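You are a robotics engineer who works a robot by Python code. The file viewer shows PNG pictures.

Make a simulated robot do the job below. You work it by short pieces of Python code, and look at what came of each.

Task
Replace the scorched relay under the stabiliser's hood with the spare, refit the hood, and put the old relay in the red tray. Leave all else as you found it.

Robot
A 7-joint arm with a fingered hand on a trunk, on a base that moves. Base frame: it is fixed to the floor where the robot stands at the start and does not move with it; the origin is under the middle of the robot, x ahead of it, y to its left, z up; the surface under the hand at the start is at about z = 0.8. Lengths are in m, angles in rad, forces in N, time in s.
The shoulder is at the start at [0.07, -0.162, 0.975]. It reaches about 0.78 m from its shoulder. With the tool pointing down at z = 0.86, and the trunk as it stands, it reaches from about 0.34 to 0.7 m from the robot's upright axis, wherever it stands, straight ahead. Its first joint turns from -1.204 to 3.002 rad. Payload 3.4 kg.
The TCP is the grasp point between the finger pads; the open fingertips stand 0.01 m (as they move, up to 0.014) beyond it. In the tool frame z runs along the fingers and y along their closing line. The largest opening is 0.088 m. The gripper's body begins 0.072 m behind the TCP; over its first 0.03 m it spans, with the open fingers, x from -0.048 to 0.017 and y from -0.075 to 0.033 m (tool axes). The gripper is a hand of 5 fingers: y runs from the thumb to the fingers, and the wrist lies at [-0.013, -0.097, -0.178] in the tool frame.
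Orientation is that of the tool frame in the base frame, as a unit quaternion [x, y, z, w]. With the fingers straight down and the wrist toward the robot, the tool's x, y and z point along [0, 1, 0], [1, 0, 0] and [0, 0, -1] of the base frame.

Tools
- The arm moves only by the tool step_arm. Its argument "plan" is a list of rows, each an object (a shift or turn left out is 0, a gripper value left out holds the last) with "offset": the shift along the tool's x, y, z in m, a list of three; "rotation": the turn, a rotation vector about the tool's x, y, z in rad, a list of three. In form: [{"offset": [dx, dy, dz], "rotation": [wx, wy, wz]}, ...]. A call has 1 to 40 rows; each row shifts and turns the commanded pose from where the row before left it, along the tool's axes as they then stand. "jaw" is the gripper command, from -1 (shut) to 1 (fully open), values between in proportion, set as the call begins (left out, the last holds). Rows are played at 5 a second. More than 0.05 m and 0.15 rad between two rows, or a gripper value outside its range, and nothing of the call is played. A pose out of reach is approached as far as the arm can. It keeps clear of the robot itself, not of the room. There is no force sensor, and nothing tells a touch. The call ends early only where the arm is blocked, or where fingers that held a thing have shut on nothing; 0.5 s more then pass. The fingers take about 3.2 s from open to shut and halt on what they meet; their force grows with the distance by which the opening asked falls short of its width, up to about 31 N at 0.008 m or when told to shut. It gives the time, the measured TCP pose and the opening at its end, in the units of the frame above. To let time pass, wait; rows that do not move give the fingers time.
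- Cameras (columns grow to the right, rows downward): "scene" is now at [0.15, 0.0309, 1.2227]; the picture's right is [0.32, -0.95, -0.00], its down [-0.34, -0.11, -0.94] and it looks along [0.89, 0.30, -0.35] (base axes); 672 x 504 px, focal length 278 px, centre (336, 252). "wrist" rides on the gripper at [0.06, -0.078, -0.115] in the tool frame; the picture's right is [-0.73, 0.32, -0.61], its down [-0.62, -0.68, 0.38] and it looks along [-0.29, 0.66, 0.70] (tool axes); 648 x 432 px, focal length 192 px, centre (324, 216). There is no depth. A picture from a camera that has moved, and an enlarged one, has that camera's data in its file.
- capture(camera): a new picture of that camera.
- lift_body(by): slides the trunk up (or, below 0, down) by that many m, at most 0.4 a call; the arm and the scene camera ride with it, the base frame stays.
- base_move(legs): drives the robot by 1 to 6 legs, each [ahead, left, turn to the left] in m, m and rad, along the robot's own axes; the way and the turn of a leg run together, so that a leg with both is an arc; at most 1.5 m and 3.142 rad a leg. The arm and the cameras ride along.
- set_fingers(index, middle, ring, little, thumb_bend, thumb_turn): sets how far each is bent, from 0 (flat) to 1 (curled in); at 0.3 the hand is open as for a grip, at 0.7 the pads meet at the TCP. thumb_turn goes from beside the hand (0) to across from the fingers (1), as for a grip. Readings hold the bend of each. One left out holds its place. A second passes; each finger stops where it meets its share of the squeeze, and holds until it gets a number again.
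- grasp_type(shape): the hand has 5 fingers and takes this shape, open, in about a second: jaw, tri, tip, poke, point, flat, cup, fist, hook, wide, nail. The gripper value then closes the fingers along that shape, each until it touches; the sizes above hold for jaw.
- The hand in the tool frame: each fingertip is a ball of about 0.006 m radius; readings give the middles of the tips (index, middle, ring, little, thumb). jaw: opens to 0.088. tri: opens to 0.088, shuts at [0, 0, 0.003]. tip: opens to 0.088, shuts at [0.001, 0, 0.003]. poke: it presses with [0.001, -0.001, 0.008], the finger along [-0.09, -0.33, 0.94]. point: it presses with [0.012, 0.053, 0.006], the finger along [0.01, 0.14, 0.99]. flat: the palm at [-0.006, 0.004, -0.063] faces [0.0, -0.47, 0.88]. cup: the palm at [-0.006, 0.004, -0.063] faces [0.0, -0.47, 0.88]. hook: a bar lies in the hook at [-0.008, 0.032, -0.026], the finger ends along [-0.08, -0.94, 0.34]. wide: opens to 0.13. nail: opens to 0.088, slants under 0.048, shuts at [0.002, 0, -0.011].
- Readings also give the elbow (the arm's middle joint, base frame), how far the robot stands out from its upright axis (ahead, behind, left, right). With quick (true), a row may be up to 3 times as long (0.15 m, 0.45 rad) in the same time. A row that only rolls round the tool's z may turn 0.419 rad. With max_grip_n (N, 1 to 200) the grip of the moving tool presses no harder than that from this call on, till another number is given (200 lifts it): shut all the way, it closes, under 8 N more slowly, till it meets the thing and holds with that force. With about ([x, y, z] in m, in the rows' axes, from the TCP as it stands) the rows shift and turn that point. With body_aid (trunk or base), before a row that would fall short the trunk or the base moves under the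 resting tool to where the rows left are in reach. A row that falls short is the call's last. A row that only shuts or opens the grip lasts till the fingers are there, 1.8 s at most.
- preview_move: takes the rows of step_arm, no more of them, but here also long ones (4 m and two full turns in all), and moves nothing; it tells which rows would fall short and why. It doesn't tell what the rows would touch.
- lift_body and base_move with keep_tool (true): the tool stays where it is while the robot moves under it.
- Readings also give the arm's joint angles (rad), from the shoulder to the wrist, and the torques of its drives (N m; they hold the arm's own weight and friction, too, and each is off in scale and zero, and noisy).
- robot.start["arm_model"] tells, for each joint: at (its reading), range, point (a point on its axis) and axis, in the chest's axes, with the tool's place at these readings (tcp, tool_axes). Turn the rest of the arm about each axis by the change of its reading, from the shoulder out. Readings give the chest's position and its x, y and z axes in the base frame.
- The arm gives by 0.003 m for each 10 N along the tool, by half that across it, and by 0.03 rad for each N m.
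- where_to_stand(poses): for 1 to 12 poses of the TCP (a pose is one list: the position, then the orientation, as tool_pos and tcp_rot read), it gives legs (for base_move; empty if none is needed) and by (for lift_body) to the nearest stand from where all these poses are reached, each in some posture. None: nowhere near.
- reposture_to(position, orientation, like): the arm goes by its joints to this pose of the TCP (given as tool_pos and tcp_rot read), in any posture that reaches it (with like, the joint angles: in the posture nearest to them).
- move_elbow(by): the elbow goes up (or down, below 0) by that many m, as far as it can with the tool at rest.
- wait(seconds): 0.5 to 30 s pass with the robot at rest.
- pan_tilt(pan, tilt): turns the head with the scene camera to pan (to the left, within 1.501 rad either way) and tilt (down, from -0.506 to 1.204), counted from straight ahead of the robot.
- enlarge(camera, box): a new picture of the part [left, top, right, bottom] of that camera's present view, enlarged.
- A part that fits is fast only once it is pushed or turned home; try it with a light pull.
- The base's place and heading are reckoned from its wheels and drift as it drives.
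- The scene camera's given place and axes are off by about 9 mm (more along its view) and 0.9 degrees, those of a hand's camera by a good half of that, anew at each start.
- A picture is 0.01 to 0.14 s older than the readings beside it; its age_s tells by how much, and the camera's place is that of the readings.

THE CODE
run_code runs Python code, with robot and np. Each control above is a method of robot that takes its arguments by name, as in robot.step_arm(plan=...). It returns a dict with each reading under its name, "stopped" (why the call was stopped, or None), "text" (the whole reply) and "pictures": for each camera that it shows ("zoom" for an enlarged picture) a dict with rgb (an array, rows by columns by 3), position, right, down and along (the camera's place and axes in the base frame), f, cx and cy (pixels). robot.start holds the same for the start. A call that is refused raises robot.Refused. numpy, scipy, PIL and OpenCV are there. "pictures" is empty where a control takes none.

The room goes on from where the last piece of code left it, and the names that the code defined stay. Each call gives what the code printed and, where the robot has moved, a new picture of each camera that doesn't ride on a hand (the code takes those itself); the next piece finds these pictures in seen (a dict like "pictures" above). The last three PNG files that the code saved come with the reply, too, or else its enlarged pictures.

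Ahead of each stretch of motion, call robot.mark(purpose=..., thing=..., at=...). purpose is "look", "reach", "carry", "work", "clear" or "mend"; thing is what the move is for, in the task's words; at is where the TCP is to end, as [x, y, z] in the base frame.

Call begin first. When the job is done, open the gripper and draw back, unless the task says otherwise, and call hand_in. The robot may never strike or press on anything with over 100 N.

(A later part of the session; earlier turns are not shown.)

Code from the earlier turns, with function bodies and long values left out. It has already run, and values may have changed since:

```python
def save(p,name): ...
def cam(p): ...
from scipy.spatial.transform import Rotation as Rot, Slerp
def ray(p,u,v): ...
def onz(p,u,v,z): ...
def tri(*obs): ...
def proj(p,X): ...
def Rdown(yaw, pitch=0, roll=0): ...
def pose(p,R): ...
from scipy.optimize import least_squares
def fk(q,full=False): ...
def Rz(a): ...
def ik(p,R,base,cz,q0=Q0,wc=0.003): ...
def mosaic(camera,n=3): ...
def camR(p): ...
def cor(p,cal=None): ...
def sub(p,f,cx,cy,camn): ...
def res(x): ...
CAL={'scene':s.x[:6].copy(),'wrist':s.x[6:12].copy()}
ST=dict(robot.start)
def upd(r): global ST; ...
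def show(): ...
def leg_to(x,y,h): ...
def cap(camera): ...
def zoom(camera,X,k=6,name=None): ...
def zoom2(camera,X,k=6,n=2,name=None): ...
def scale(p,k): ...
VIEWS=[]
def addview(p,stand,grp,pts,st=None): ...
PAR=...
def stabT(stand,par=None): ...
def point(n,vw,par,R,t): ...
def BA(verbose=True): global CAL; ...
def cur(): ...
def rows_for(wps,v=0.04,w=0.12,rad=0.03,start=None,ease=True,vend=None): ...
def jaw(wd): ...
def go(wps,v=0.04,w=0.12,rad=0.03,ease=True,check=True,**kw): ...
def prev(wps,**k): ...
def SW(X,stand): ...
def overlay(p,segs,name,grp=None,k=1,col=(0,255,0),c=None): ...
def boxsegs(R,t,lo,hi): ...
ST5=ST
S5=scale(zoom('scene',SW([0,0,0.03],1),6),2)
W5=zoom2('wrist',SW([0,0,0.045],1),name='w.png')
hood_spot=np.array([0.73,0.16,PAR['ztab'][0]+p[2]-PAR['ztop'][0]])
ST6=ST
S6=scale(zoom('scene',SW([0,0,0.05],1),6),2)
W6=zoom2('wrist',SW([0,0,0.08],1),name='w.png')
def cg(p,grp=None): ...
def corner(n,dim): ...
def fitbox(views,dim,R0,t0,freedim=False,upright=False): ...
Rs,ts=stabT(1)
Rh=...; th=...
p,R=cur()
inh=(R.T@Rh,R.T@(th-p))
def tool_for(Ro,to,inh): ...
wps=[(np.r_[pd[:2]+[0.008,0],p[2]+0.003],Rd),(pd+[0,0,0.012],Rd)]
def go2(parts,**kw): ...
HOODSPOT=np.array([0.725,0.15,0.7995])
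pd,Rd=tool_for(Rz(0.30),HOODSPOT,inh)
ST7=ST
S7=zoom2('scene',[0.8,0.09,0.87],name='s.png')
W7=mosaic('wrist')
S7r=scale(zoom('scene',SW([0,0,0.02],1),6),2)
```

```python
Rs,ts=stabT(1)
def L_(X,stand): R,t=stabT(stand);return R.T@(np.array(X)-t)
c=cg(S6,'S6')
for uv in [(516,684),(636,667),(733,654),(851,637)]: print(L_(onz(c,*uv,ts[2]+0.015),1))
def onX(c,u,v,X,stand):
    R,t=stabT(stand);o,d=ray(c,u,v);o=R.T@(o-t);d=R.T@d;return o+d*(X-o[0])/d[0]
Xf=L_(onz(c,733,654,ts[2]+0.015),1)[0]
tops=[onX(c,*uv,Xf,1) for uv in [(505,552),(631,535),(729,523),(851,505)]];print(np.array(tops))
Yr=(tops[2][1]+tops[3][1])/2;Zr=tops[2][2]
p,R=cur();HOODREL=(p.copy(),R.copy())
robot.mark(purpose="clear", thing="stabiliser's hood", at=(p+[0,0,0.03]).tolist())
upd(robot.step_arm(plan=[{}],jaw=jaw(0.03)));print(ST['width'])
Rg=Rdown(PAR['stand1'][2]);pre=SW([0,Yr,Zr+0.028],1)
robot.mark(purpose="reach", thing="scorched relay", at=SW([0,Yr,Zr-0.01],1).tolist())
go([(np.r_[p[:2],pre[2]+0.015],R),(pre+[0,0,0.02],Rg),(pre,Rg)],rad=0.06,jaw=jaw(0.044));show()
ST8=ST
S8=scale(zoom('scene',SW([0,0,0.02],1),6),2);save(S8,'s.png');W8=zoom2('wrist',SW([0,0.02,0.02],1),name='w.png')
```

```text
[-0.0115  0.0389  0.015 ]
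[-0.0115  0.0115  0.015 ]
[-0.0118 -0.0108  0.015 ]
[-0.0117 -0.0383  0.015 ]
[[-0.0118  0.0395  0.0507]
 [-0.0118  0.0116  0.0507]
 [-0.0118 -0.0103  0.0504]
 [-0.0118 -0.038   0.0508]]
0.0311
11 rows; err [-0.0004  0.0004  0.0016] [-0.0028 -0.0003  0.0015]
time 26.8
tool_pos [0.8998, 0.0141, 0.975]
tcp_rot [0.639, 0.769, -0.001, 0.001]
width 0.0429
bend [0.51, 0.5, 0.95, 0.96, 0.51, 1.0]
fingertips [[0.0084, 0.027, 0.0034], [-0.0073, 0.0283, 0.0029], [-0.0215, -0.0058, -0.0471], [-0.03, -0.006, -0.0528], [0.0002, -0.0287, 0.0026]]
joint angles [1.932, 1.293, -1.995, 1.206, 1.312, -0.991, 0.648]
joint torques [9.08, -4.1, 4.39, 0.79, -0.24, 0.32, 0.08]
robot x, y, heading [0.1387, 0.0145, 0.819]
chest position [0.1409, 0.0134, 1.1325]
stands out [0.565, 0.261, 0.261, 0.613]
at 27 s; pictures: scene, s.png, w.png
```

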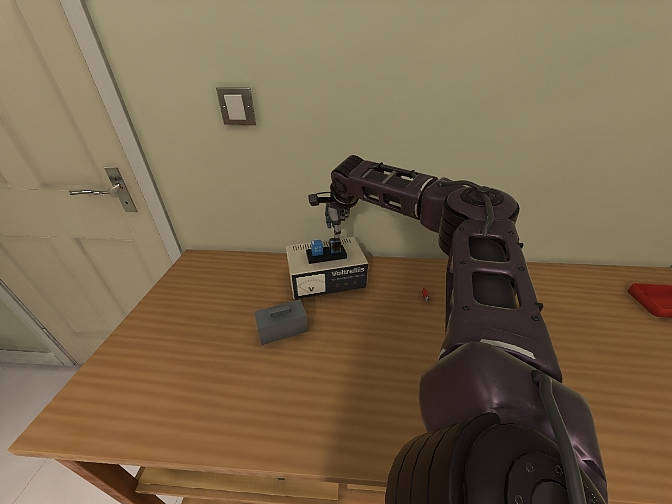

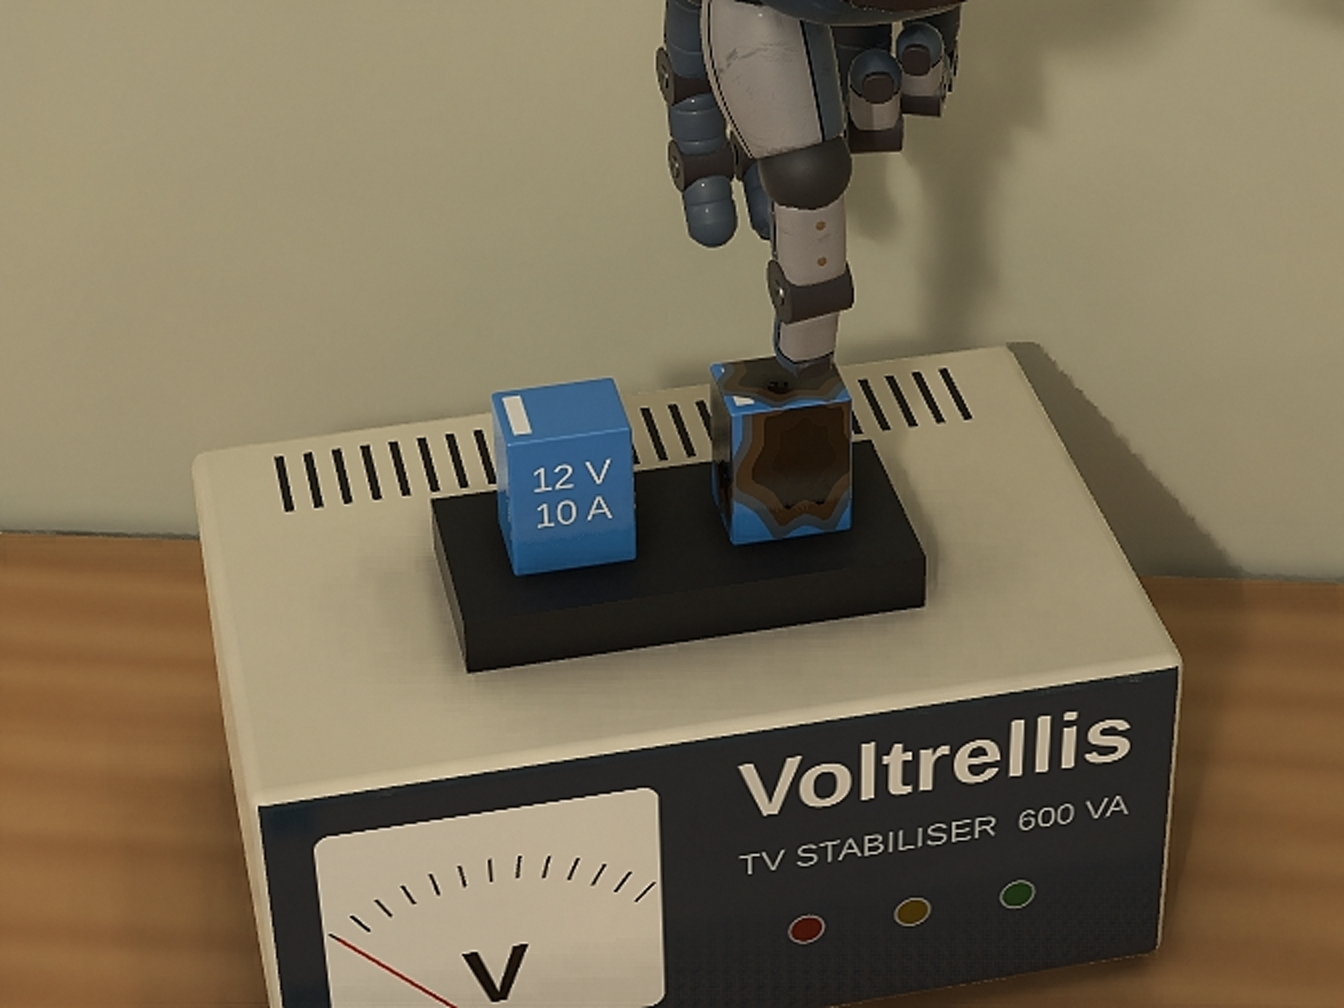

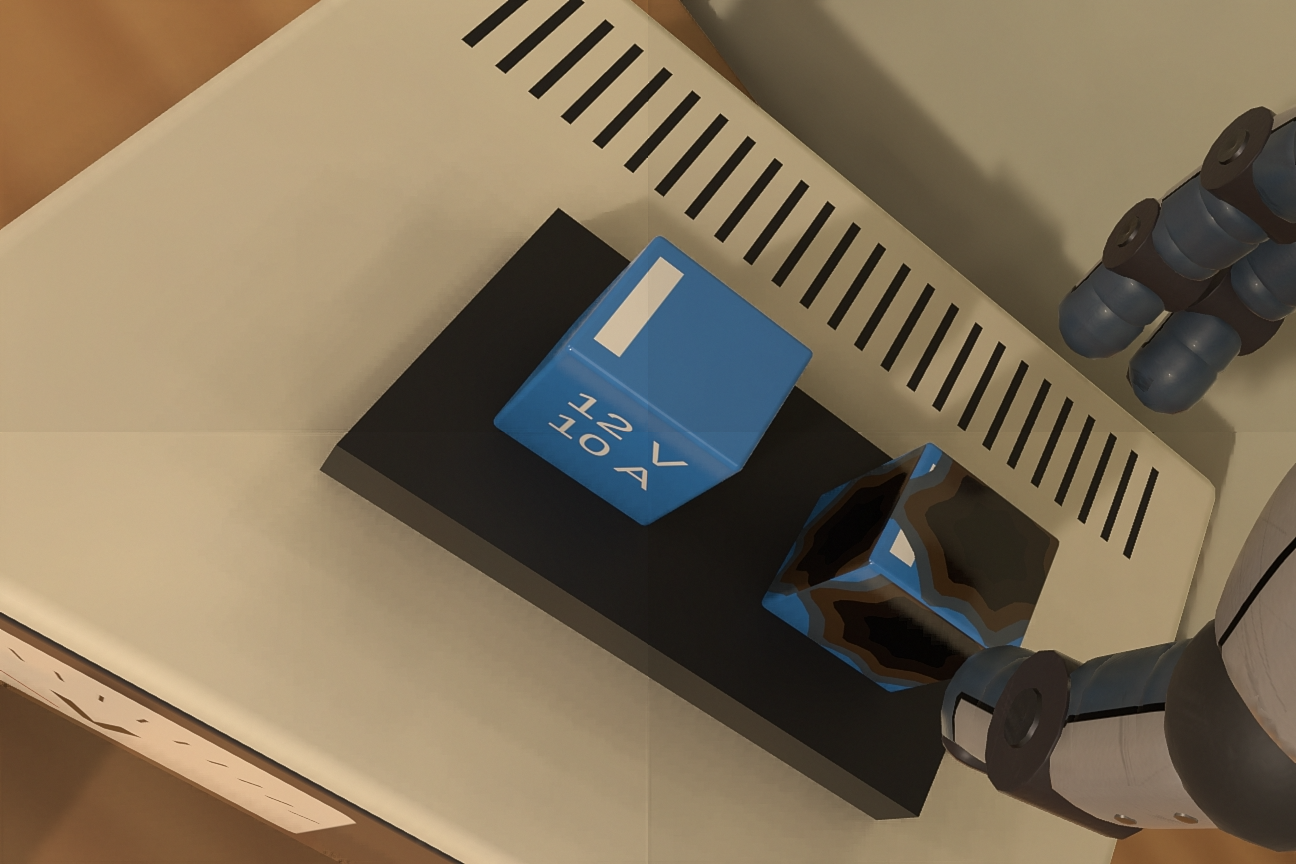

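```python
addview(S8,1,'S8',dict(pTL=(257.5,807),pTR=(1178.5,667),ledR=(806.5,929),ledY=(912,911.5),ledG=(1017.5,894),top_v1b=(278.5,457),top_v1f=(289,511.5),top_v3b=(336.5,450),top_v3f=(347,504),top_v5b=(393.5,442),top_v5f=(405,496),x_sFBL=(468,673),x_sFBR=(924.5,605),x_sFTL=(463,618),x_sFTR=(925.5,552),x_sBTL=(430.5,498),top_vEb=(943.5,368.5),top_vEf=(968,419.5),x_m1=(502,397),x_m2=(521,395),x_m3=(531,432.5),x_m4=(511.5,435),f0=(711,223)),ST8)
addview(W8,1,'W8',dict(top_v1f=(466.5,42.5),top_v3b=(609,23),top_v3f=(533,95),top_v5b=(667.5,71),top_v5f=(597,144.5),x_sFBL=(320,469),x_sFBR=(877,820),x_sFTL=(337.5,444),x_sFTR=(919,816.5),x_sBTL=(558.5,208),top_vEb=(1155.5,470),top_vEf=(1127,556),x_m1=(660.5,256.5),x_m2=(684,274.5),x_m3=(618.5,357),x_m4=(594,339.5),f0=(1098,320),f1=(1168,374)),ST8)
addview(S7,1,'S7',dict(ledR=(854,495),ledY=(907,486),ledG=(959.5,478),top_v1b=(590,259),top_v1f=(595.5,286),x_h1=(402.5,852.5),x_h2=(681,769.5),x_h3=(378.5,756),x_h4=(672,674),x_h5=(359,650)),ST7)
addview(W7,1,'W7',dict(ledR=(1238,864.5),ledY=(1269,896),top_v1b=(1248,515),top_v1f=(1245.5,536),x_h1=(670,804),x_h2=(960,979),x_h3=(736,747),x_h4=(1084,976.5),x_h5=(849.5,591)),ST7)
for n,c_ in zip('12345',['FBL','FBR','FTL','FTR','BTL']): PAR['x_h'+n]=L_(Rz(0.3)@corner(c_,PAR['hood'])+HOODSPOT,1)
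for n in '1234': PAR['x_m'+n]=np.array([0,0.035,0.05])
BA(False)
Rs,ts=stabT(1)
Rr,tr,RD=fitbox([(cg(S8,'S8'),dict(FBL=(514,576),FBR=(636,559),FTL=(503,444),FTR=(631,428),BTL=(491,393),BTR=(614,377))),(cg(W8,'W8'),dict(FBL=(493,423),FBR=(646,527),FTL=(566,347),FTR=(742,471),BTL=(658,234),BTR=(814,352)))],[0.0118,0.014,0.0355],Rs,SW([0,0.025,0.015],1),True,True)
print(L_(tr,1),Rot.from_matrix(Rs.T@Rr).as_rotvec(),RD)
Rr,tr,d=fitbox([(cg(S8,'S8'),dict(FBL=(732,546),FBR=(851,529),FTL=(727,415),FTR=(851,398),BTL=(710,364))),(cg(W8,'W8'),dict(FBL=(760,603),FBR=(892,693),FTL=(868,562),BTL=(930,441),BTR=(1060,541)))],RD,Rs,SW([0,-0.025,0.015],1),True,True)
print(L_(tr,1),Rot.from_matrix(Rs.T@Rr).as_rotvec(),d)
p,R=cur();print(L_(p,1))
```

```text
cost 60.224180309574464 554 216
cs [ 0.0015  0.009   0.0025 -0.0108 -0.007  -0.002 ] +- [0.0012 0.0008 0.0008 0.0012 0.0018 0.0012]
cw [-0.0055 -0.0054 -0.0032  0.0039 -0.0008 -0.0034] +- [0.0004 0.0004 0.001  0.0015 0.0014 0.0014]
hood [0.0278 0.0557 0.0567] +- [0.0001 0.0001 0.0002]
d [0.0573] +- [0.0003]
ztop [0.8953] +- [0.0009]
ztab [0.8003] +- [0.0014]
stand0 [0.8919 0.0472 0.1955] +- [0.0017 0.0009 0.0037]
stand1 [0.8951 0.0374 0.182 ] +- [0.0009 0.0004 0.002 ]
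x_sFBL [-0.0247  0.0526 -0.0001] +- [0.0003 0.0002 0.0004]
x_sFBR [-0.0247 -0.0526  0.0002] +- [0.0003 0.0003 0.0005]
x_sFTL [-0.0249  0.0525  0.0153] +- [0.0003 0.0002 0.0004]
x_sFTR [-0.0248 -0.0522  0.0149] +- [0.0004 0.0003 0.0005]
x_sBTL [0.0243 0.0525 0.0144] +- [0.0004 0.0002 0.0005]
x_h1 [-0.1806  0.1929 -0.0943] +- [0.0008 0.0005 0.0014]
x_h2 [-0.1674  0.0823 -0.0936] +- [0.0007 0.0005 0.001 ]
x_h3 [-0.1806  0.1929 -0.0378] +- [0.001  0.0005 0.0015]
x_h4 [-0.1675  0.0823 -0.037 ] +- [0.0006 0.0005 0.0007]
x_h5 [-0.126   0.1996 -0.0371] +- [0.0032 0.0005 0.0034]
x_m1 [0.0076 0.0368 0.0501] +- [0.0005 0.0002 0.0007]
x_m2 [0.0077 0.0328 0.05  ] +- [0.0005 0.0002 0.0007]
x_m3 [-0.0078  0.0329  0.0499] +- [0.0004 0.0002 0.0007]
x_m4 [-0.0077  0.0367  0.0499] +- [0.0004 0.0002 0.0007]
W0 {'pBR': array([-2.1,  1.1]), 'holder': array([2.4, 0.3])}
S-0.095 {'wt': array([2.1, 0.4])}
W0 {'f0': array([ 2. , -0.1])}
S-0.095 {'f0': array([ 1.6, -1.3]), 'f2': array([ 2.3, -0.8])}
S3 {'pBR': array([-2.9,  2.1])}
S3 {'f0': array([-1.7, -2.2]), 'f1': array([-1.8,  0.9]), 'f2': array([1.7, 1.1])}
S4 {'f0': array([-6.1,  1.6])}
W4 {'f0': array([-4.4, -4.1])}
W8 {'f0': array([-3.1,  0.2]), 'f1': array([6.3, 2. ])}
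fit res [ 0.8  0.2  0.2 -0.2  3.4  0.3  0.2 -0.6 -0.6  0.2 -1.5 -0.  -1.4 -0.3  0.2 -0.8 -0.1 -0.2 -0.7 -0.1  0.5  0.1  0.9  1.3]
[-0.      0.025   0.0142] [0.     0.     0.0032] [0.0106 0.0138 0.0354]
fit res [ 0.1 -0.6 -0.5 -0.2  2.9 -0.2  0.5  0.6 -0.8  0.4 -0.3  0.2 -0.9 -1.   0.1  0.1 -0.1 -0.4  1.3  0.6]
[ 0.0001 -0.0248  0.0142] [ 0.      0.     -0.0013] [0.0107 0.0138 0.0353]
[ 0.0004 -0.0238  0.0797]
at 27 s; pictures: none, as the robot has not moved
```

```python
RD=np.array([0.01065,0.0138,0.0354]);SEAT=np.array([0,-0.0249,0.0142])
Rg=Rdown(PAR['stand1'][2]);gp=SW([-0.0005,-0.0252,0.040],1)
robot.mark(purpose="reach", thing="scorched relay", at=gp.tolist())
go([(gp,Rg)],v=0.015)
upd(robot.step_arm(plan=[{}],jaw=-1,max_grip_n=30));show()
ST9=ST
S9=scale(zoom('scene',SW([0,0,0.02],1),6),2);save(S9,'s.png');W9=zoom2('wrist',SW([0,0.01,0.02],1),name='w.png')
```

```text
5 rows; err [ 0.0001  0.003  -0.0031] [ 0.0044 -0.001  -0.0006]
time 30.2
tool_pos [0.9006, 0.0159, 0.9328]
tcp_rot [0.639, 0.769, 0.003, -0.003]
width 0.0152
bend [0.63, 0.64, 0.98, 1.0, 0.61, 1.0]
fingertips [[0.003, 0.0142, 0.003], [-0.009, 0.0144, 0.0031], [-0.0209, -0.0058, -0.0509], [-0.0298, -0.0059, -0.0556], [-0.001, -0.0149, 0.0018]]
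joint angles [1.874, 1.288, -2.077, 1.21, 1.321, -0.86, 0.705]
joint torques [8.48, -2.43, 4.16, -1.17, -0.57, -0.06, -0.02]
robot x, y, heading [0.1387, 0.0145, 0.821]
chest position [0.1404, 0.0135, 1.1314]
stands out [0.556, 0.261, 0.261, 0.611]
at 30 s; pictures: scene, s.png, w.png
```

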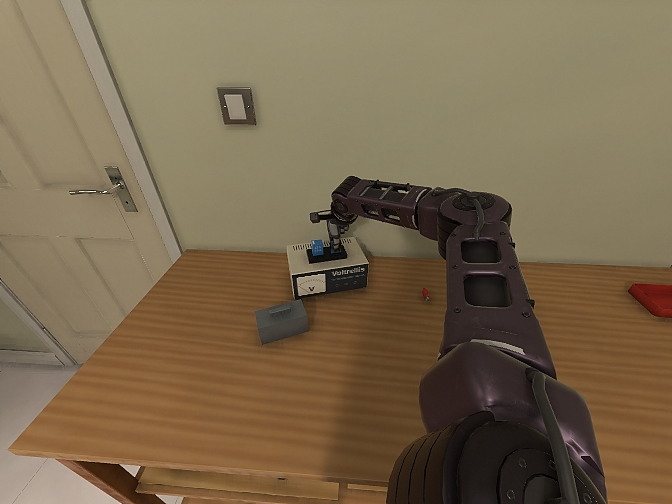

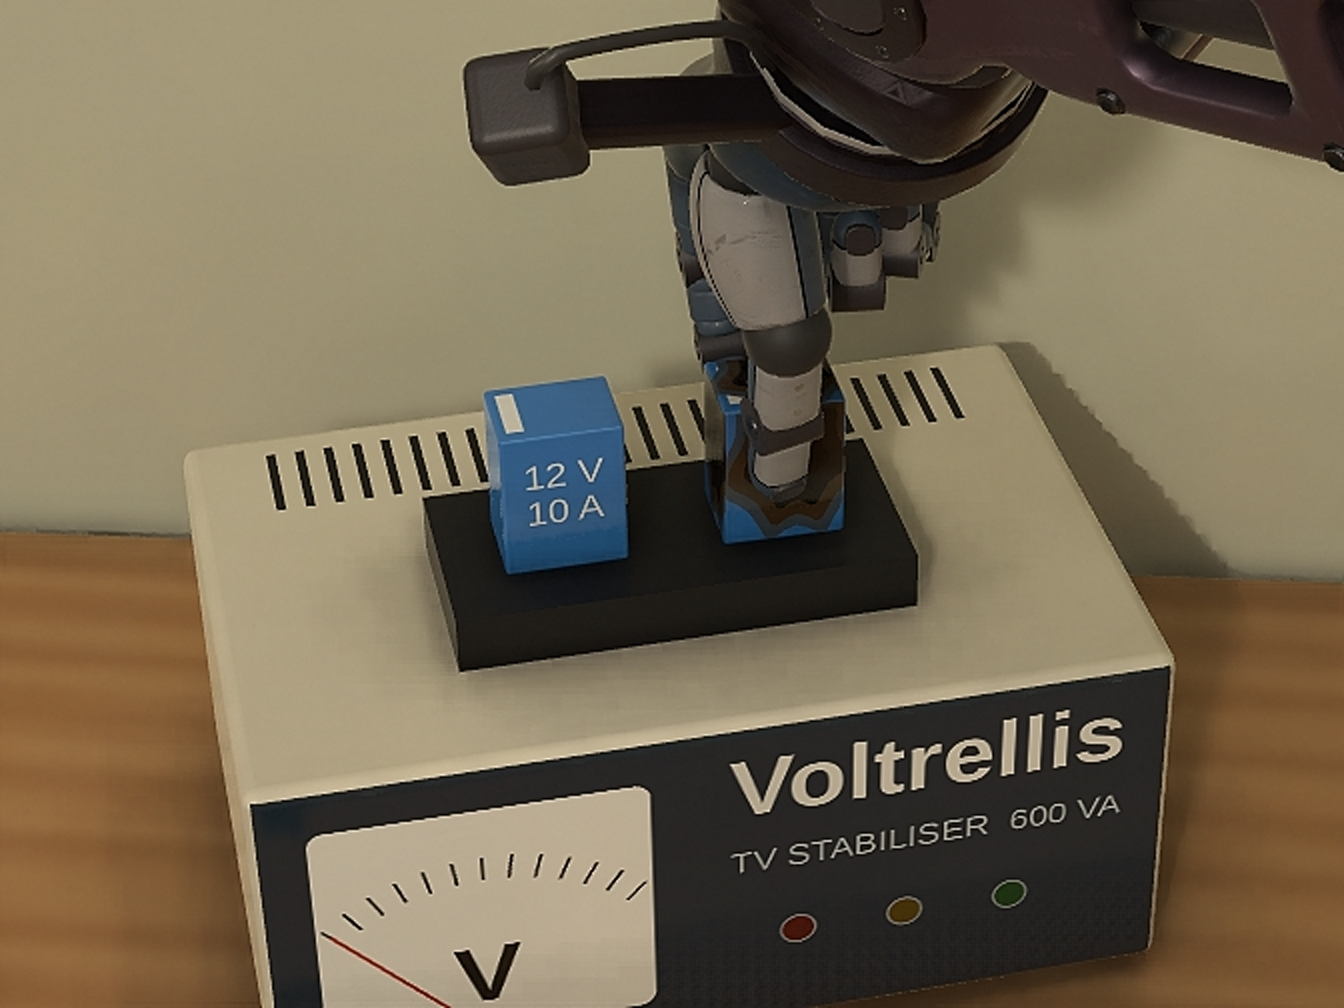

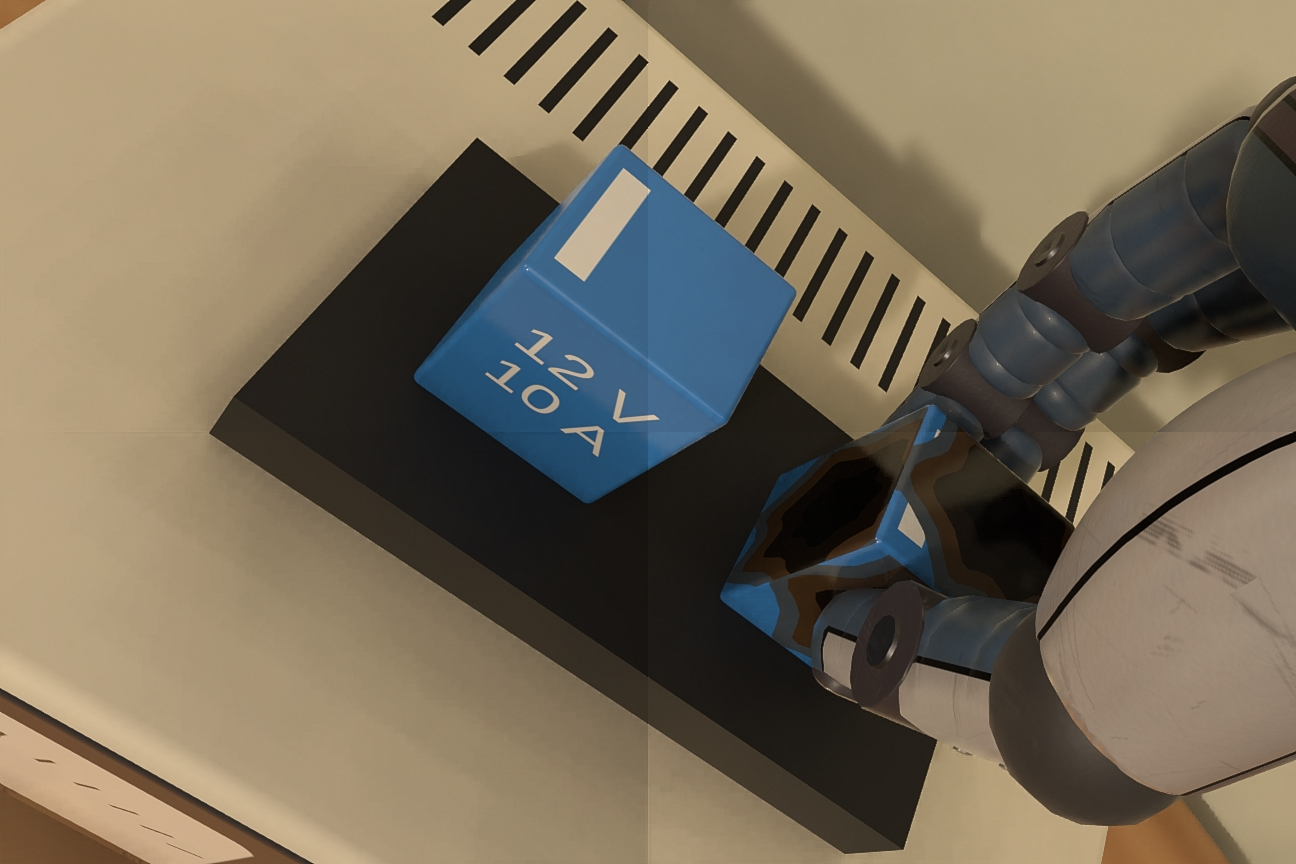

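```python
p,R=cur();RELGRIP=(p.copy(),R.copy());print(L_(p,1))
robot.mark(purpose="work", thing="scorched relay", at=(p+[0,0,0.04]).tolist())
go2([([(p+[0,0,0.016],R)],dict(v=0.004,ease=False)),([(p+[0,0,0.04],R)],dict(v=0.009,ease=False))]);show()
ST10=ST
S10=scale(zoom('scene',SW([0,0,0.03],1),6),2);save(S10,'s.png');W10=zoom2('wrist',SW([0,0.0,0.03],1),name='w.png')
```

```text
[ 0.0015 -0.0222  0.0375]
7 rows; err [-0.0015 -0.0016  0.001 ] [-0.0041 -0.0018 -0.0028]
time 32.2
tool_pos [0.8991, 0.0143, 0.9738]
tcp_rot [0.64, 0.768, 0.002, -0.001]
width 0.0138
bend [0.63, 0.64, 1.0, 1.0, 0.61, 1.0]
fingertips [[0.0032, 0.0139, 0.0026], [-0.0102, 0.0125, 0.0026], [-0.0207, -0.004, -0.0557], [-0.031, -0.0048, -0.0598], [-0.0018, -0.0143, 0.0025]]
joint angles [1.955, 1.3, -2.021, 1.223, 1.316, -0.984, 0.66]
joint torques [9.64, -4.48, 4.82, 0.65, -0.29, 0.25, 0.08]
robot x, y, heading [0.1387, 0.0145, 0.819]
chest position [0.1407, 0.0131, 1.1305]
stands out [0.553, 0.261, 0.261, 0.611]
at 32 s; pictures: scene, s.png, w.png
```

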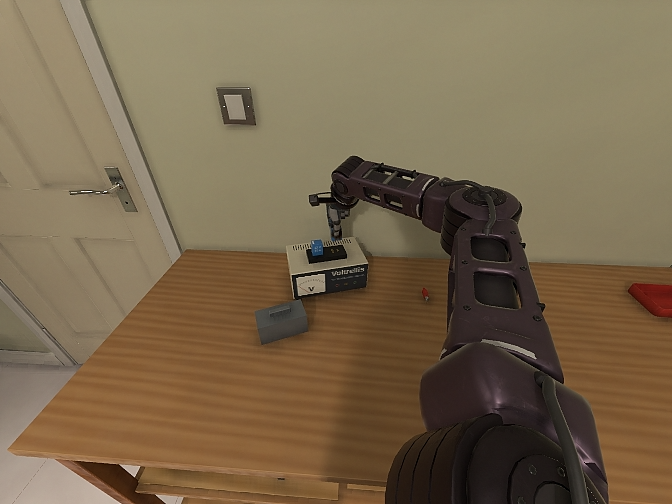

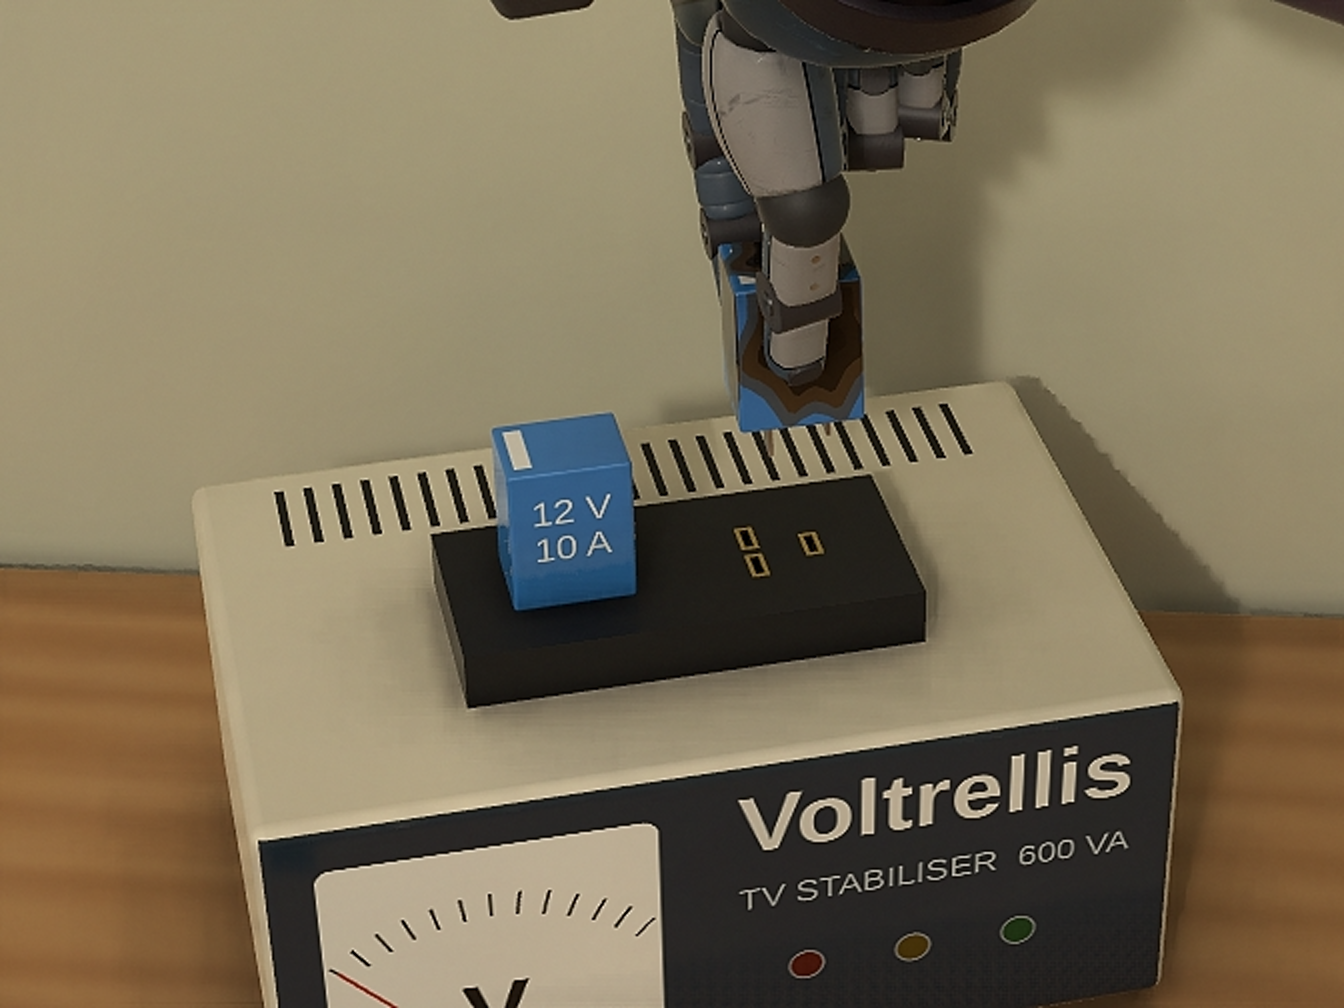

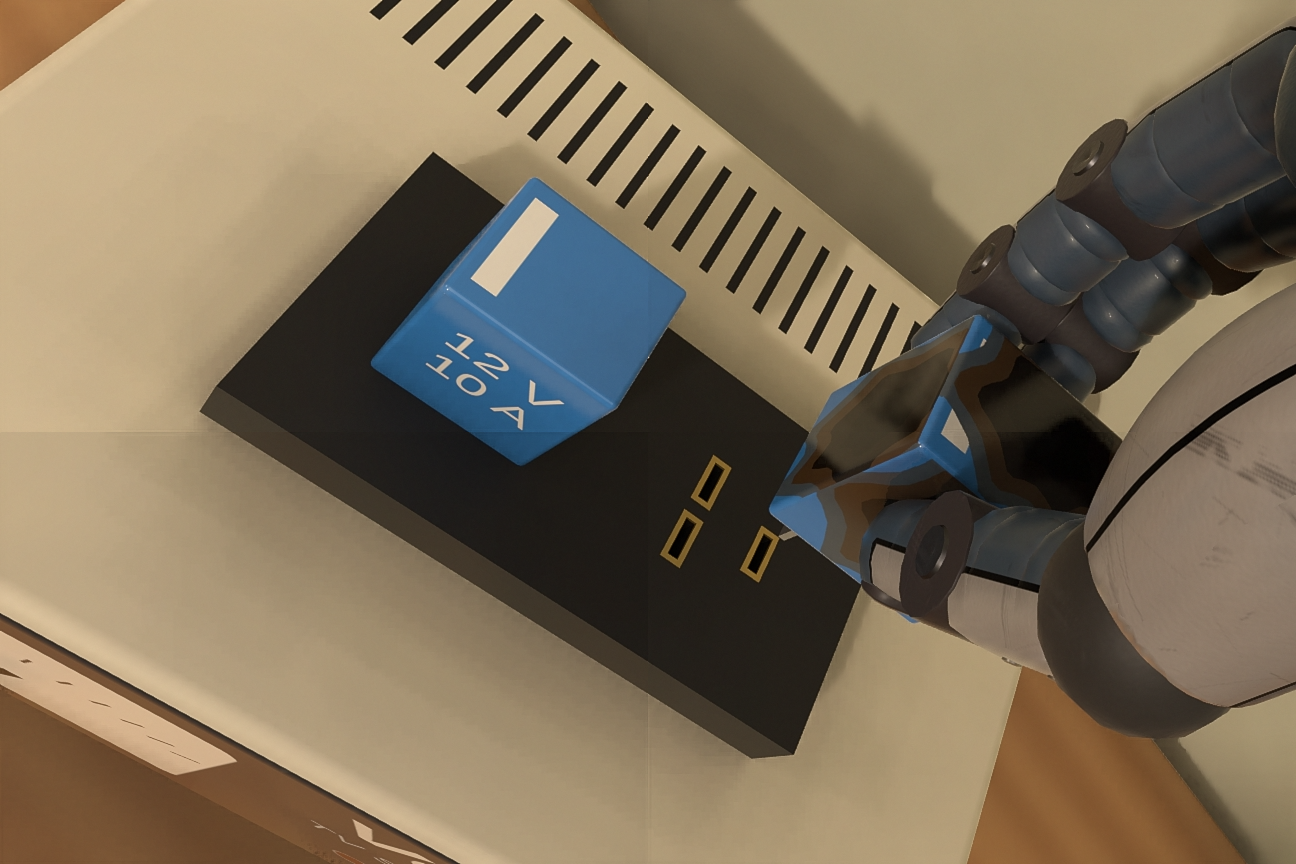

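```python
def crop(p,X=None,uv=None,size=(216,144),k=6,name=None,c=None,gain=1.0):
    u,v=uv if uv is not None else proj(c or cor(p),X)
    H,W=p['rgb'].shape[:2];l=int(np.clip(u-size[0]/2,0,W-size[0]));t=int(np.clip(v-size[1]/2,0,H-size[1]))
    q=dict(p,rgb=np.clip(p['rgb'][t:t+size[1],l:l+size[0]]*gain,0,255).astype(np.uint8),cx=p['cx']-l,cy=p['cy']-t);q=scale(q,k)
    if name: save(q,name)
    return q
addview(S10,1,'S10',dict(pTL=(257.5,842),pTR=(1178.5,702),ledR=(806.5,964),ledY=(912,946.5),ledG=(1017.5,929),top_v1b=(279,491.5),top_v1f=(289.5,546),x_sFBL=(468.5,708),x_sFBR=(925,640),x_sFTL=(463,653),x_sFTR=(926,587),x_sBTL=(431,533),top_vEb=(944,404),top_vEf=(968.5,454.5),x_m1=(502.5,432),x_m2=(521,430),x_m3=(531.5,467),x_m4=(512,469.5),x_k1=(746.5,539),x_k2=(757.5,565.5),x_k3=(811,544)),ST10)
addview(W10,1,'W10',dict(top_v1f=(374,16),top_v3f=(439.5,66),top_v5f=(502,114.5),top_v5b=(568,40),x_sFBL=(200,411),x_sFBR=(753,759),x_sFTL=(217.5,386),x_sFTR=(794,754.5),x_sBTL=(433,152),x_m1=(534.5,197),x_m2=(558.5,215),x_m3=(495.5,296),x_m4=(471,279.5),x_k1=(711.5,482.5),x_k2=(682,539),x_k3=(759.5,554)),ST10)
for n in '123': PAR['x_k'+n]=np.array([0,-0.025,0.0145])
BA(False)
a=crop(W10,uv=(790,510),size=(270,180),k=5,name='w.png',gain=1.4);b=crop(S10,uv=(795,420),size=(300,360),k=3,name='s.png',gain=1.4)
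Rs,ts=stabT(1)
Rr,tr,_=fitbox([(cg(S10,'S10'),dict(FBL=(740,434),FBR=(865,418),FTL=(734,294),FTR=(861,277),BTL=(718,246))),(cg(W10,'W10'),dict(FBL=(768,511),FBR=(911,624),FTL=(917,445),BTL=(979,313),BBL=(833,390)))],RD,Rs,SW([0,-0.025,0.055],1))
print(L_(tr,1),Rot.from_matrix(Rs.T@Rr).as_rotvec())
p,R=cur();inh=(R.T@Rr,R.T@(tr-p));print(inh[1])
```

```text
cost 275.8089848907773 640 237
cs [ 0.0013  0.0089  0.0024 -0.0111 -0.0067 -0.0022] +- [0.0012 0.0008 0.0008 0.0012 0.0018 0.0011]
cw [-0.0055 -0.0052 -0.0032  0.0042 -0.001  -0.0034] +- [0.0004 0.0004 0.001  0.0015 0.0014 0.0014]
hood [0.0278 0.0558 0.0568] +- [0.0001 0.0001 0.0002]
d [0.0573] +- [0.0003]
ztop [0.8951] +- [0.0009]
ztab [0.8002] +- [0.0014]
stand0 [0.892  0.0472 0.1958] +- [0.0017 0.0009 0.0037]
stand1 [0.8953 0.0373 0.1821] +- [0.0009 0.0004 0.002 ]
x_sFBL [-0.0248  0.0528  0.0001] +- [0.0003 0.0002 0.0004]
x_sFBR [-0.0248 -0.0526  0.0003] +- [0.0003 0.0002 0.0004]
x_sFTL [-0.0251  0.0527  0.0155] +- [0.0003 0.0002 0.0004]
x_sFTR [-0.0249 -0.0521  0.0151] +- [0.0003 0.0003 0.0004]
x_sBTL [0.0243 0.0527 0.0145] +- [0.0004 0.0002 0.0004]
x_h1 [-0.1807  0.193  -0.0941] +- [0.0008 0.0005 0.0014]
x_h2 [-0.1675  0.0824 -0.0935] +- [0.0007 0.0005 0.001 ]
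x_h3 [-0.1808  0.193  -0.0376] +- [0.001  0.0005 0.0015]
x_h4 [-0.1676  0.0824 -0.0369] +- [0.0006 0.0005 0.0007]
x_h5 [-0.1263  0.1997 -0.0368] +- [0.0032 0.0005 0.0034]
x_m1 [0.0077 0.037  0.0501] +- [0.0005 0.0002 0.0005]
x_m2 [0.0078 0.0329 0.05  ] +- [0.0004 0.0002 0.0005]
x_m3 [-0.0077  0.033   0.05  ] +- [0.0004 0.0002 0.0005]
x_m4 [-0.0077  0.0369  0.05  ] +- [0.0004 0.0002 0.0005]
x_k1 [ 0.0059 -0.018   0.0134] +- [0.0005 0.0003 0.0007]
x_k2 [-0.0054 -0.018   0.0136] +- [0.0005 0.0003 0.0007]
x_k3 [ 0.0002 -0.0319  0.0135] +- [0.0005 0.0003 0.0007]
W0 {'pBR': array([-2.1,  1.2]), 'holder': array([2.6, 0.4])}
S-0.095 {'wt': array([2.1, 0.4])}
W0 {'f0': array([ 2. , -0.4])}
S-0.095 {'f0': array([ 1.7, -1.2]), 'f2': array([ 2.4, -0.8])}
S3 {'pBR': array([-3. ,  2.1])}
S3 {'f0': array([-1.7, -2.2]), 'f1': array([-1.9,  0.9]), 'f2': array([1.7, 1.1])}
S4 {'f0': array([-6.3,  1.5])}
W4 {'f0': array([-4.6, -4.2])}
W8 {'f0': array([-3.2,  0.4]), 'f1': array([6.2, 2.3])}
W10 {'top_v1f': array([-29.1, -21.6]), 'top_v3f': array([-29.5, -20.5]), 'top_v5f': array([-28.9, -20.6]), 'top_v5b': array([-25.9, -18.2]), 'x_sFBL': array([3. , 0.5]), 'x_sFTL': array([ 2.3, -0.6]), 'x_sBTL': array([2. , 2.5])}
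fit res [ 1.  -2.1 -0.4 -0.9  0.9 -1.8  1.1  0.8  1.3 -2.2 -1.  -1.8  0.9 -0.3 -1.1 -0.8 -1.4  1.5 -0.7  2.6]
[-0.0023 -0.0275  0.0551] [-0.024   0.005  -0.0606]
[-0.0042 -0.0019  0.0236]
at 32 s; pictures: w.png, s.png
```

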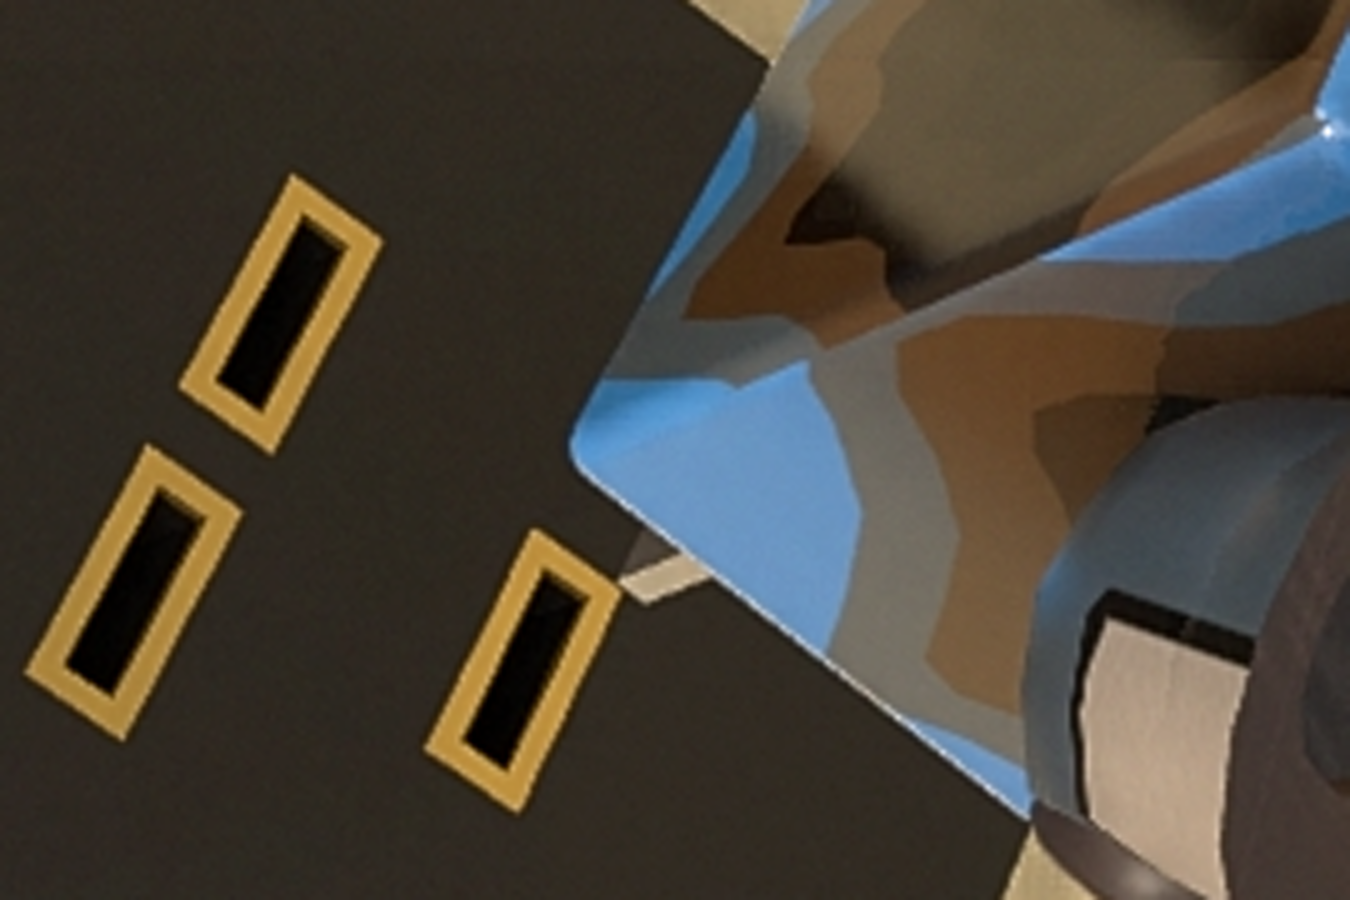

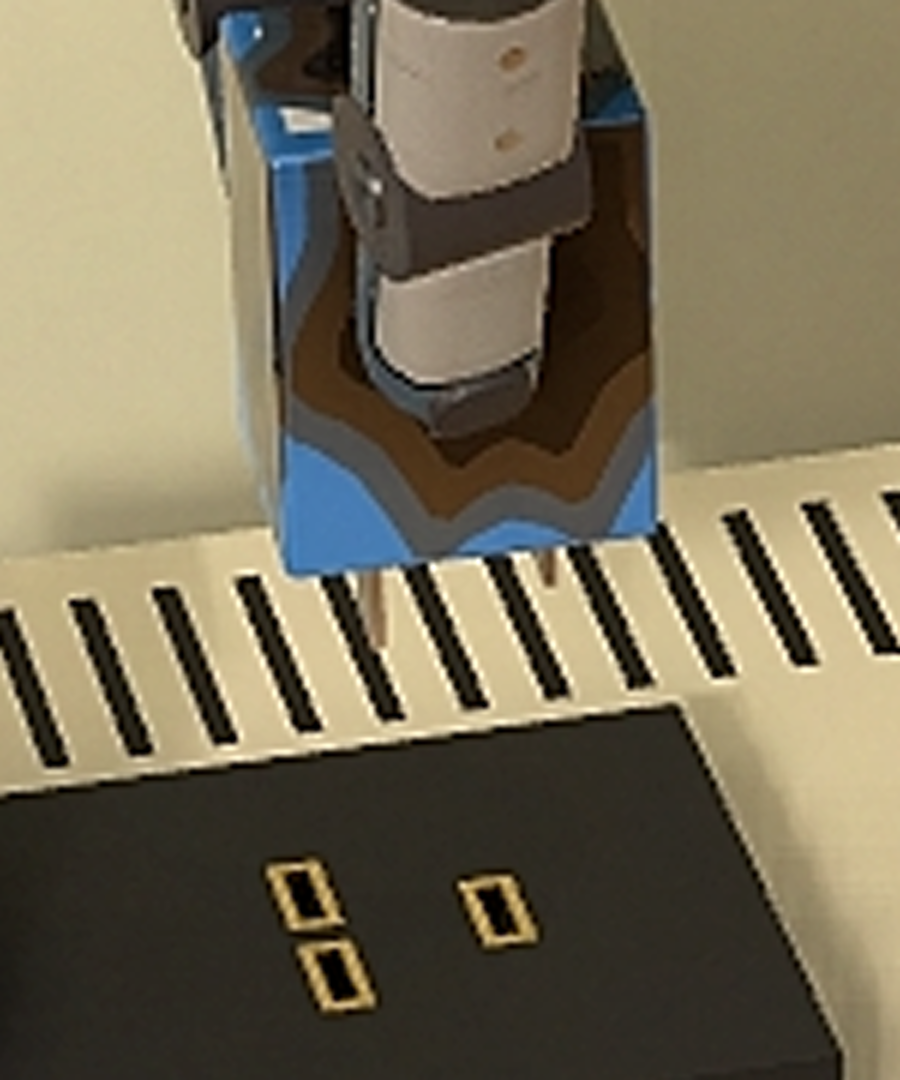

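```python
d=VIEWS[-1]['pts']
for k in ['top_v1f','top_v3f','top_v5f','top_v5b']: d.pop(k)
d.update(top_v3f=(407,41.5),top_v5f=(471,90.5),top_v5b=(540,17))
import io,contextlib
def BAq():
    b=io.StringIO()
    with contextlib.redirect_stdout(b): BA(False)
    print('\n'.join(l for l in b.getvalue().splitlines() if not l.startswith('x_h')))
BAq()
Rs,ts=stabT(1)
Rr,tr,_=fitbox([(cg(S10,'S10'),dict(FBL=(740,434),FBR=(865,418),FTL=(734,294),FTR=(861,277),BTL=(718,246))),(cg(W10,'W10'),dict(FBL=(768,511),FBR=(911,624),FTL=(917,445),BTL=(979,313),BBL=(833,390)))],RD,Rs,SW([0,-0.025,0.055],1))
print(L_(tr,1),Rot.from_matrix(Rs.T@Rr).as_rotvec())
p,R=cur();inh=(R.T@Rr,R.T@(tr-p));print(inh[1])
X,e=tri((cg(a,'W10'),632,593),(cg(b,'S10'),381,650));print('pin tip',Rr.T@(X-tr),e)
ca=cg(a,'W10')
for uv in [(160,488),(207,519),(112,698),(65,667)]: print(L_(onz(ca,*uv,ts[2]+PAR['x_k2'][2]),1))
for uv in [(619,582),(647,604)]: print(Rr.T@(onz(ca,*uv,X[2])-tr))
# reach at the tray with a rolled hand
def Rrel(yaw,roll,pitch=0):
    return Rz(yaw)@Rot.from_euler('x',roll).as_matrix()@Rot.from_euler('y',-pitch).as_matrix()@np.array([[0,1,0],[1,0,0],[0,0,-1.]]).T
for roll,pitch in [(0,0.3),(0,0.45),(0.5,0.1),(0.6,0),(0.6,0.15)]:
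  best=[]
  for yaw in (-0.75,-1.1,-1.4,-1.7):
    for h in (0.1,0.4):
      q,e,mg,el=ik([0.755,-0.835,0.84],Rrel(yaw,roll,pitch),(0.12,-0.24,h),1.0,np.array([1.6,1.2,-1.7,0.6,1.3,-0.8,0.5]))
      best.append((round(e,4),-round(q[3],2),round(mg,2),yaw,h,q.round(2).tolist()))
  print(roll,pitch,sorted(best)[0])
```

```text
cost 68.73794143457269 638 237
cs [ 0.0014  0.0091  0.0025 -0.0107 -0.007  -0.0022] +- [0.0012 0.0008 0.0008 0.0012 0.0018 0.0011]
cw [-0.0056 -0.0053 -0.0031  0.004  -0.0008 -0.0036] +- [0.0004 0.0004 0.001  0.0014 0.0014 0.0013]
hood [0.0278 0.0557 0.0567] +- [0.0001 0.0001 0.0002]
d [0.0573] +- [0.0003]
ztop [0.8953] +- [0.0009]
ztab [0.8003] +- [0.0014]
stand0 [0.8919 0.0472 0.1957] +- [0.0017 0.0009 0.0037]
stand1 [0.8952 0.0374 0.1822] +- [0.0009 0.0004 0.002 ]
x_sFBL [-0.0247  0.0526 -0.    ] +- [0.0003 0.0002 0.0004]
x_sFBR [-0.0249 -0.0526  0.0004] +- [0.0003 0.0002 0.0004]
x_sFTL [-0.0251  0.0526  0.0154] +- [0.0003 0.0002 0.0004]
x_sFTR [-0.025  -0.0521  0.0151] +- [0.0003 0.0003 0.0004]
x_sBTL [0.0243 0.0525 0.0144] +- [0.0003 0.0002 0.0004]
x_m1 [0.0076 0.0368 0.0501] +- [0.0004 0.0002 0.0005]
x_m2 [0.0077 0.0328 0.05  ] +- [0.0004 0.0002 0.0005]
x_m3 [-0.0078  0.0329  0.05  ] +- [0.0004 0.0002 0.0005]
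x_m4 [-0.0078  0.0367  0.05  ] +- [0.0004 0.0002 0.0005]
x_k1 [ 0.0056 -0.018   0.0136] +- [0.0005 0.0003 0.0007]
x_k2 [-0.0056 -0.018   0.0137] +- [0.0004 0.0003 0.0007]
x_k3 [-0.0001 -0.0319  0.0137] +- [0.0005 0.0003 0.0007]
W0 {'pBR': array([-2.1,  1.1]), 'holder': array([2.6, 0.3])}
S-0.095 {'wt': array([2.1, 0.4])}
W0 {'f0': array([ 2.1, -0.2])}
S-0.095 {'f0': array([ 1.7, -1.3]), 'f2': array([ 2.4, -0.8])}
S3 {'pBR': array([-2.9,  2.1])}
S3 {'f0': array([-1.7, -2.3])}
S4 {'f0': array([-6. ,  1.7])}
W4 {'f0': array([-4.4, -4. ])}
S8 {'x_m4': array([ 2.1, -0.2])}
W8 {'f0': array([-3.5,  0.1]), 'f1': array([5.8, 2. ])}
fit res [ 0.8 -0.9 -0.6 -0.1 -0.  -0.4  0.1  1.6  0.3 -0.9 -0.6 -1.4  2.1 -0.2  0.  -0.3 -0.6  0.8 -0.5  2. ]
[-0.0023 -0.0275  0.0548] [-0.0286  0.0041 -0.0605]
[-0.0042 -0.002   0.0237]
pin tip [-0.0086  0.0068 -0.0086] [0. 0.]
[-0.0021 -0.0171  0.0137]
[-0.0021 -0.0191  0.0137]
[-0.0089 -0.019   0.0137]
[-0.0089 -0.0171  0.0137]
[-0.0085  0.0073 -0.0085]
[-0.0085  0.0062 -0.0086]
0 0.3 (np.float64(0.0), np.float64(-0.75), np.float64(0.72), -0.75, 0.4, [1.31, 1.52, -1.38, 0.75, 1.1, -0.67, 0.65])
0 0.45 (np.float64(0.0), np.float64(-0.95), np.float64(0.86), -0.75, 0.4, [1.21, 1.6, -1.43, 0.95, 0.79, -0.55, 1.08])
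0.5 0.1 (np.float64(0.0), np.float64(-0.77), np.float64(0.58), -1.4, 0.4, [1.32, 1.51, -1.39, 0.77, 1.01, -0.83, 1.51])
0.6 0 (np.float64(0.0), np.float64(-0.77), np.float64(0.47), -1.7, 0.4, [1.34, 1.47, -1.4, 0.77, 0.91, -0.95, 1.84])
0.6 0.15 (np.float64(0.0), np.float64(-0.9), np.float64(0.67), -1.4, 0.4, [1.24, 1.57, -1.41, 0.9, 0.91, -0.75, 1.77])
at 32 s; pictures: none, as the robot has not moved
```

```python
PIN=0.0086;ZT=0.801
OLD=np.array([0.755,-0.04,ZT+PIN]);pd,Rd=tool_for(Rz(-0.15),OLD,inh);p,R=cur()
robot.mark(purpose="carry", thing="old relay", at=pd.tolist())
wps=[(np.r_[pd[:2]+[0.008,0],p[2]],Rd),(pd+[0,0,0.009],Rd)]
prev(wps,rad=0.06)
go2([(wps,dict(rad=0.06,v=0.035)),([(pd,Rd)],dict(v=0.0031,ease=False))]);show()
ST11=ST
S11=scale(zoom('scene',OLD+[0.04,0,0.02],6),2);save(S11,'s.png');W11=zoom2('wrist',OLD+[0,0.0,0.02],name='w.png')
```

```text
every row is in reach
fingertips at the last pose, as now bent (base frame): [[0.773, -0.036, 0.839], [0.771, -0.049, 0.838], [0.752, -0.06, 0.896], [0.75, -0.07, 0.901], [0.743, -0.039, 0.84]]
13 rows; err [-0.0009 -0.0013  0.0009] [-0.0036  0.0083  0.007 ]
time 35.5
tool_pos [0.7563, -0.0381, 0.8343]
tcp_rot [0.736, 0.677, 0.01, -0.01]
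width 0.0126
bend [0.64, 0.66, 1.0, 1.0, 0.6, 1.0]
fingertips [[0.0111, 0.0112, 0.0034], [-0.0083, 0.0125, 0.0025], [-0.0207, -0.004, -0.0557], [-0.031, -0.0048, -0.0598], [0.0019, -0.0155, 0.0017]]
joint angles [1.765, 1.649, -2.189, 1.934, 0.686, -1.035, 1.567]
joint torques [5.13, -1.74, 4.87, 1.57, -0.43, -0.07, 0.01]
robot x, y, heading [0.1387, 0.0145, 0.819]
chest position [0.1409, 0.0131, 1.1307]
stands out [0.419, 0.261, 0.261, 0.539]
at 36 s; pictures: scene, s.png, w.png
```

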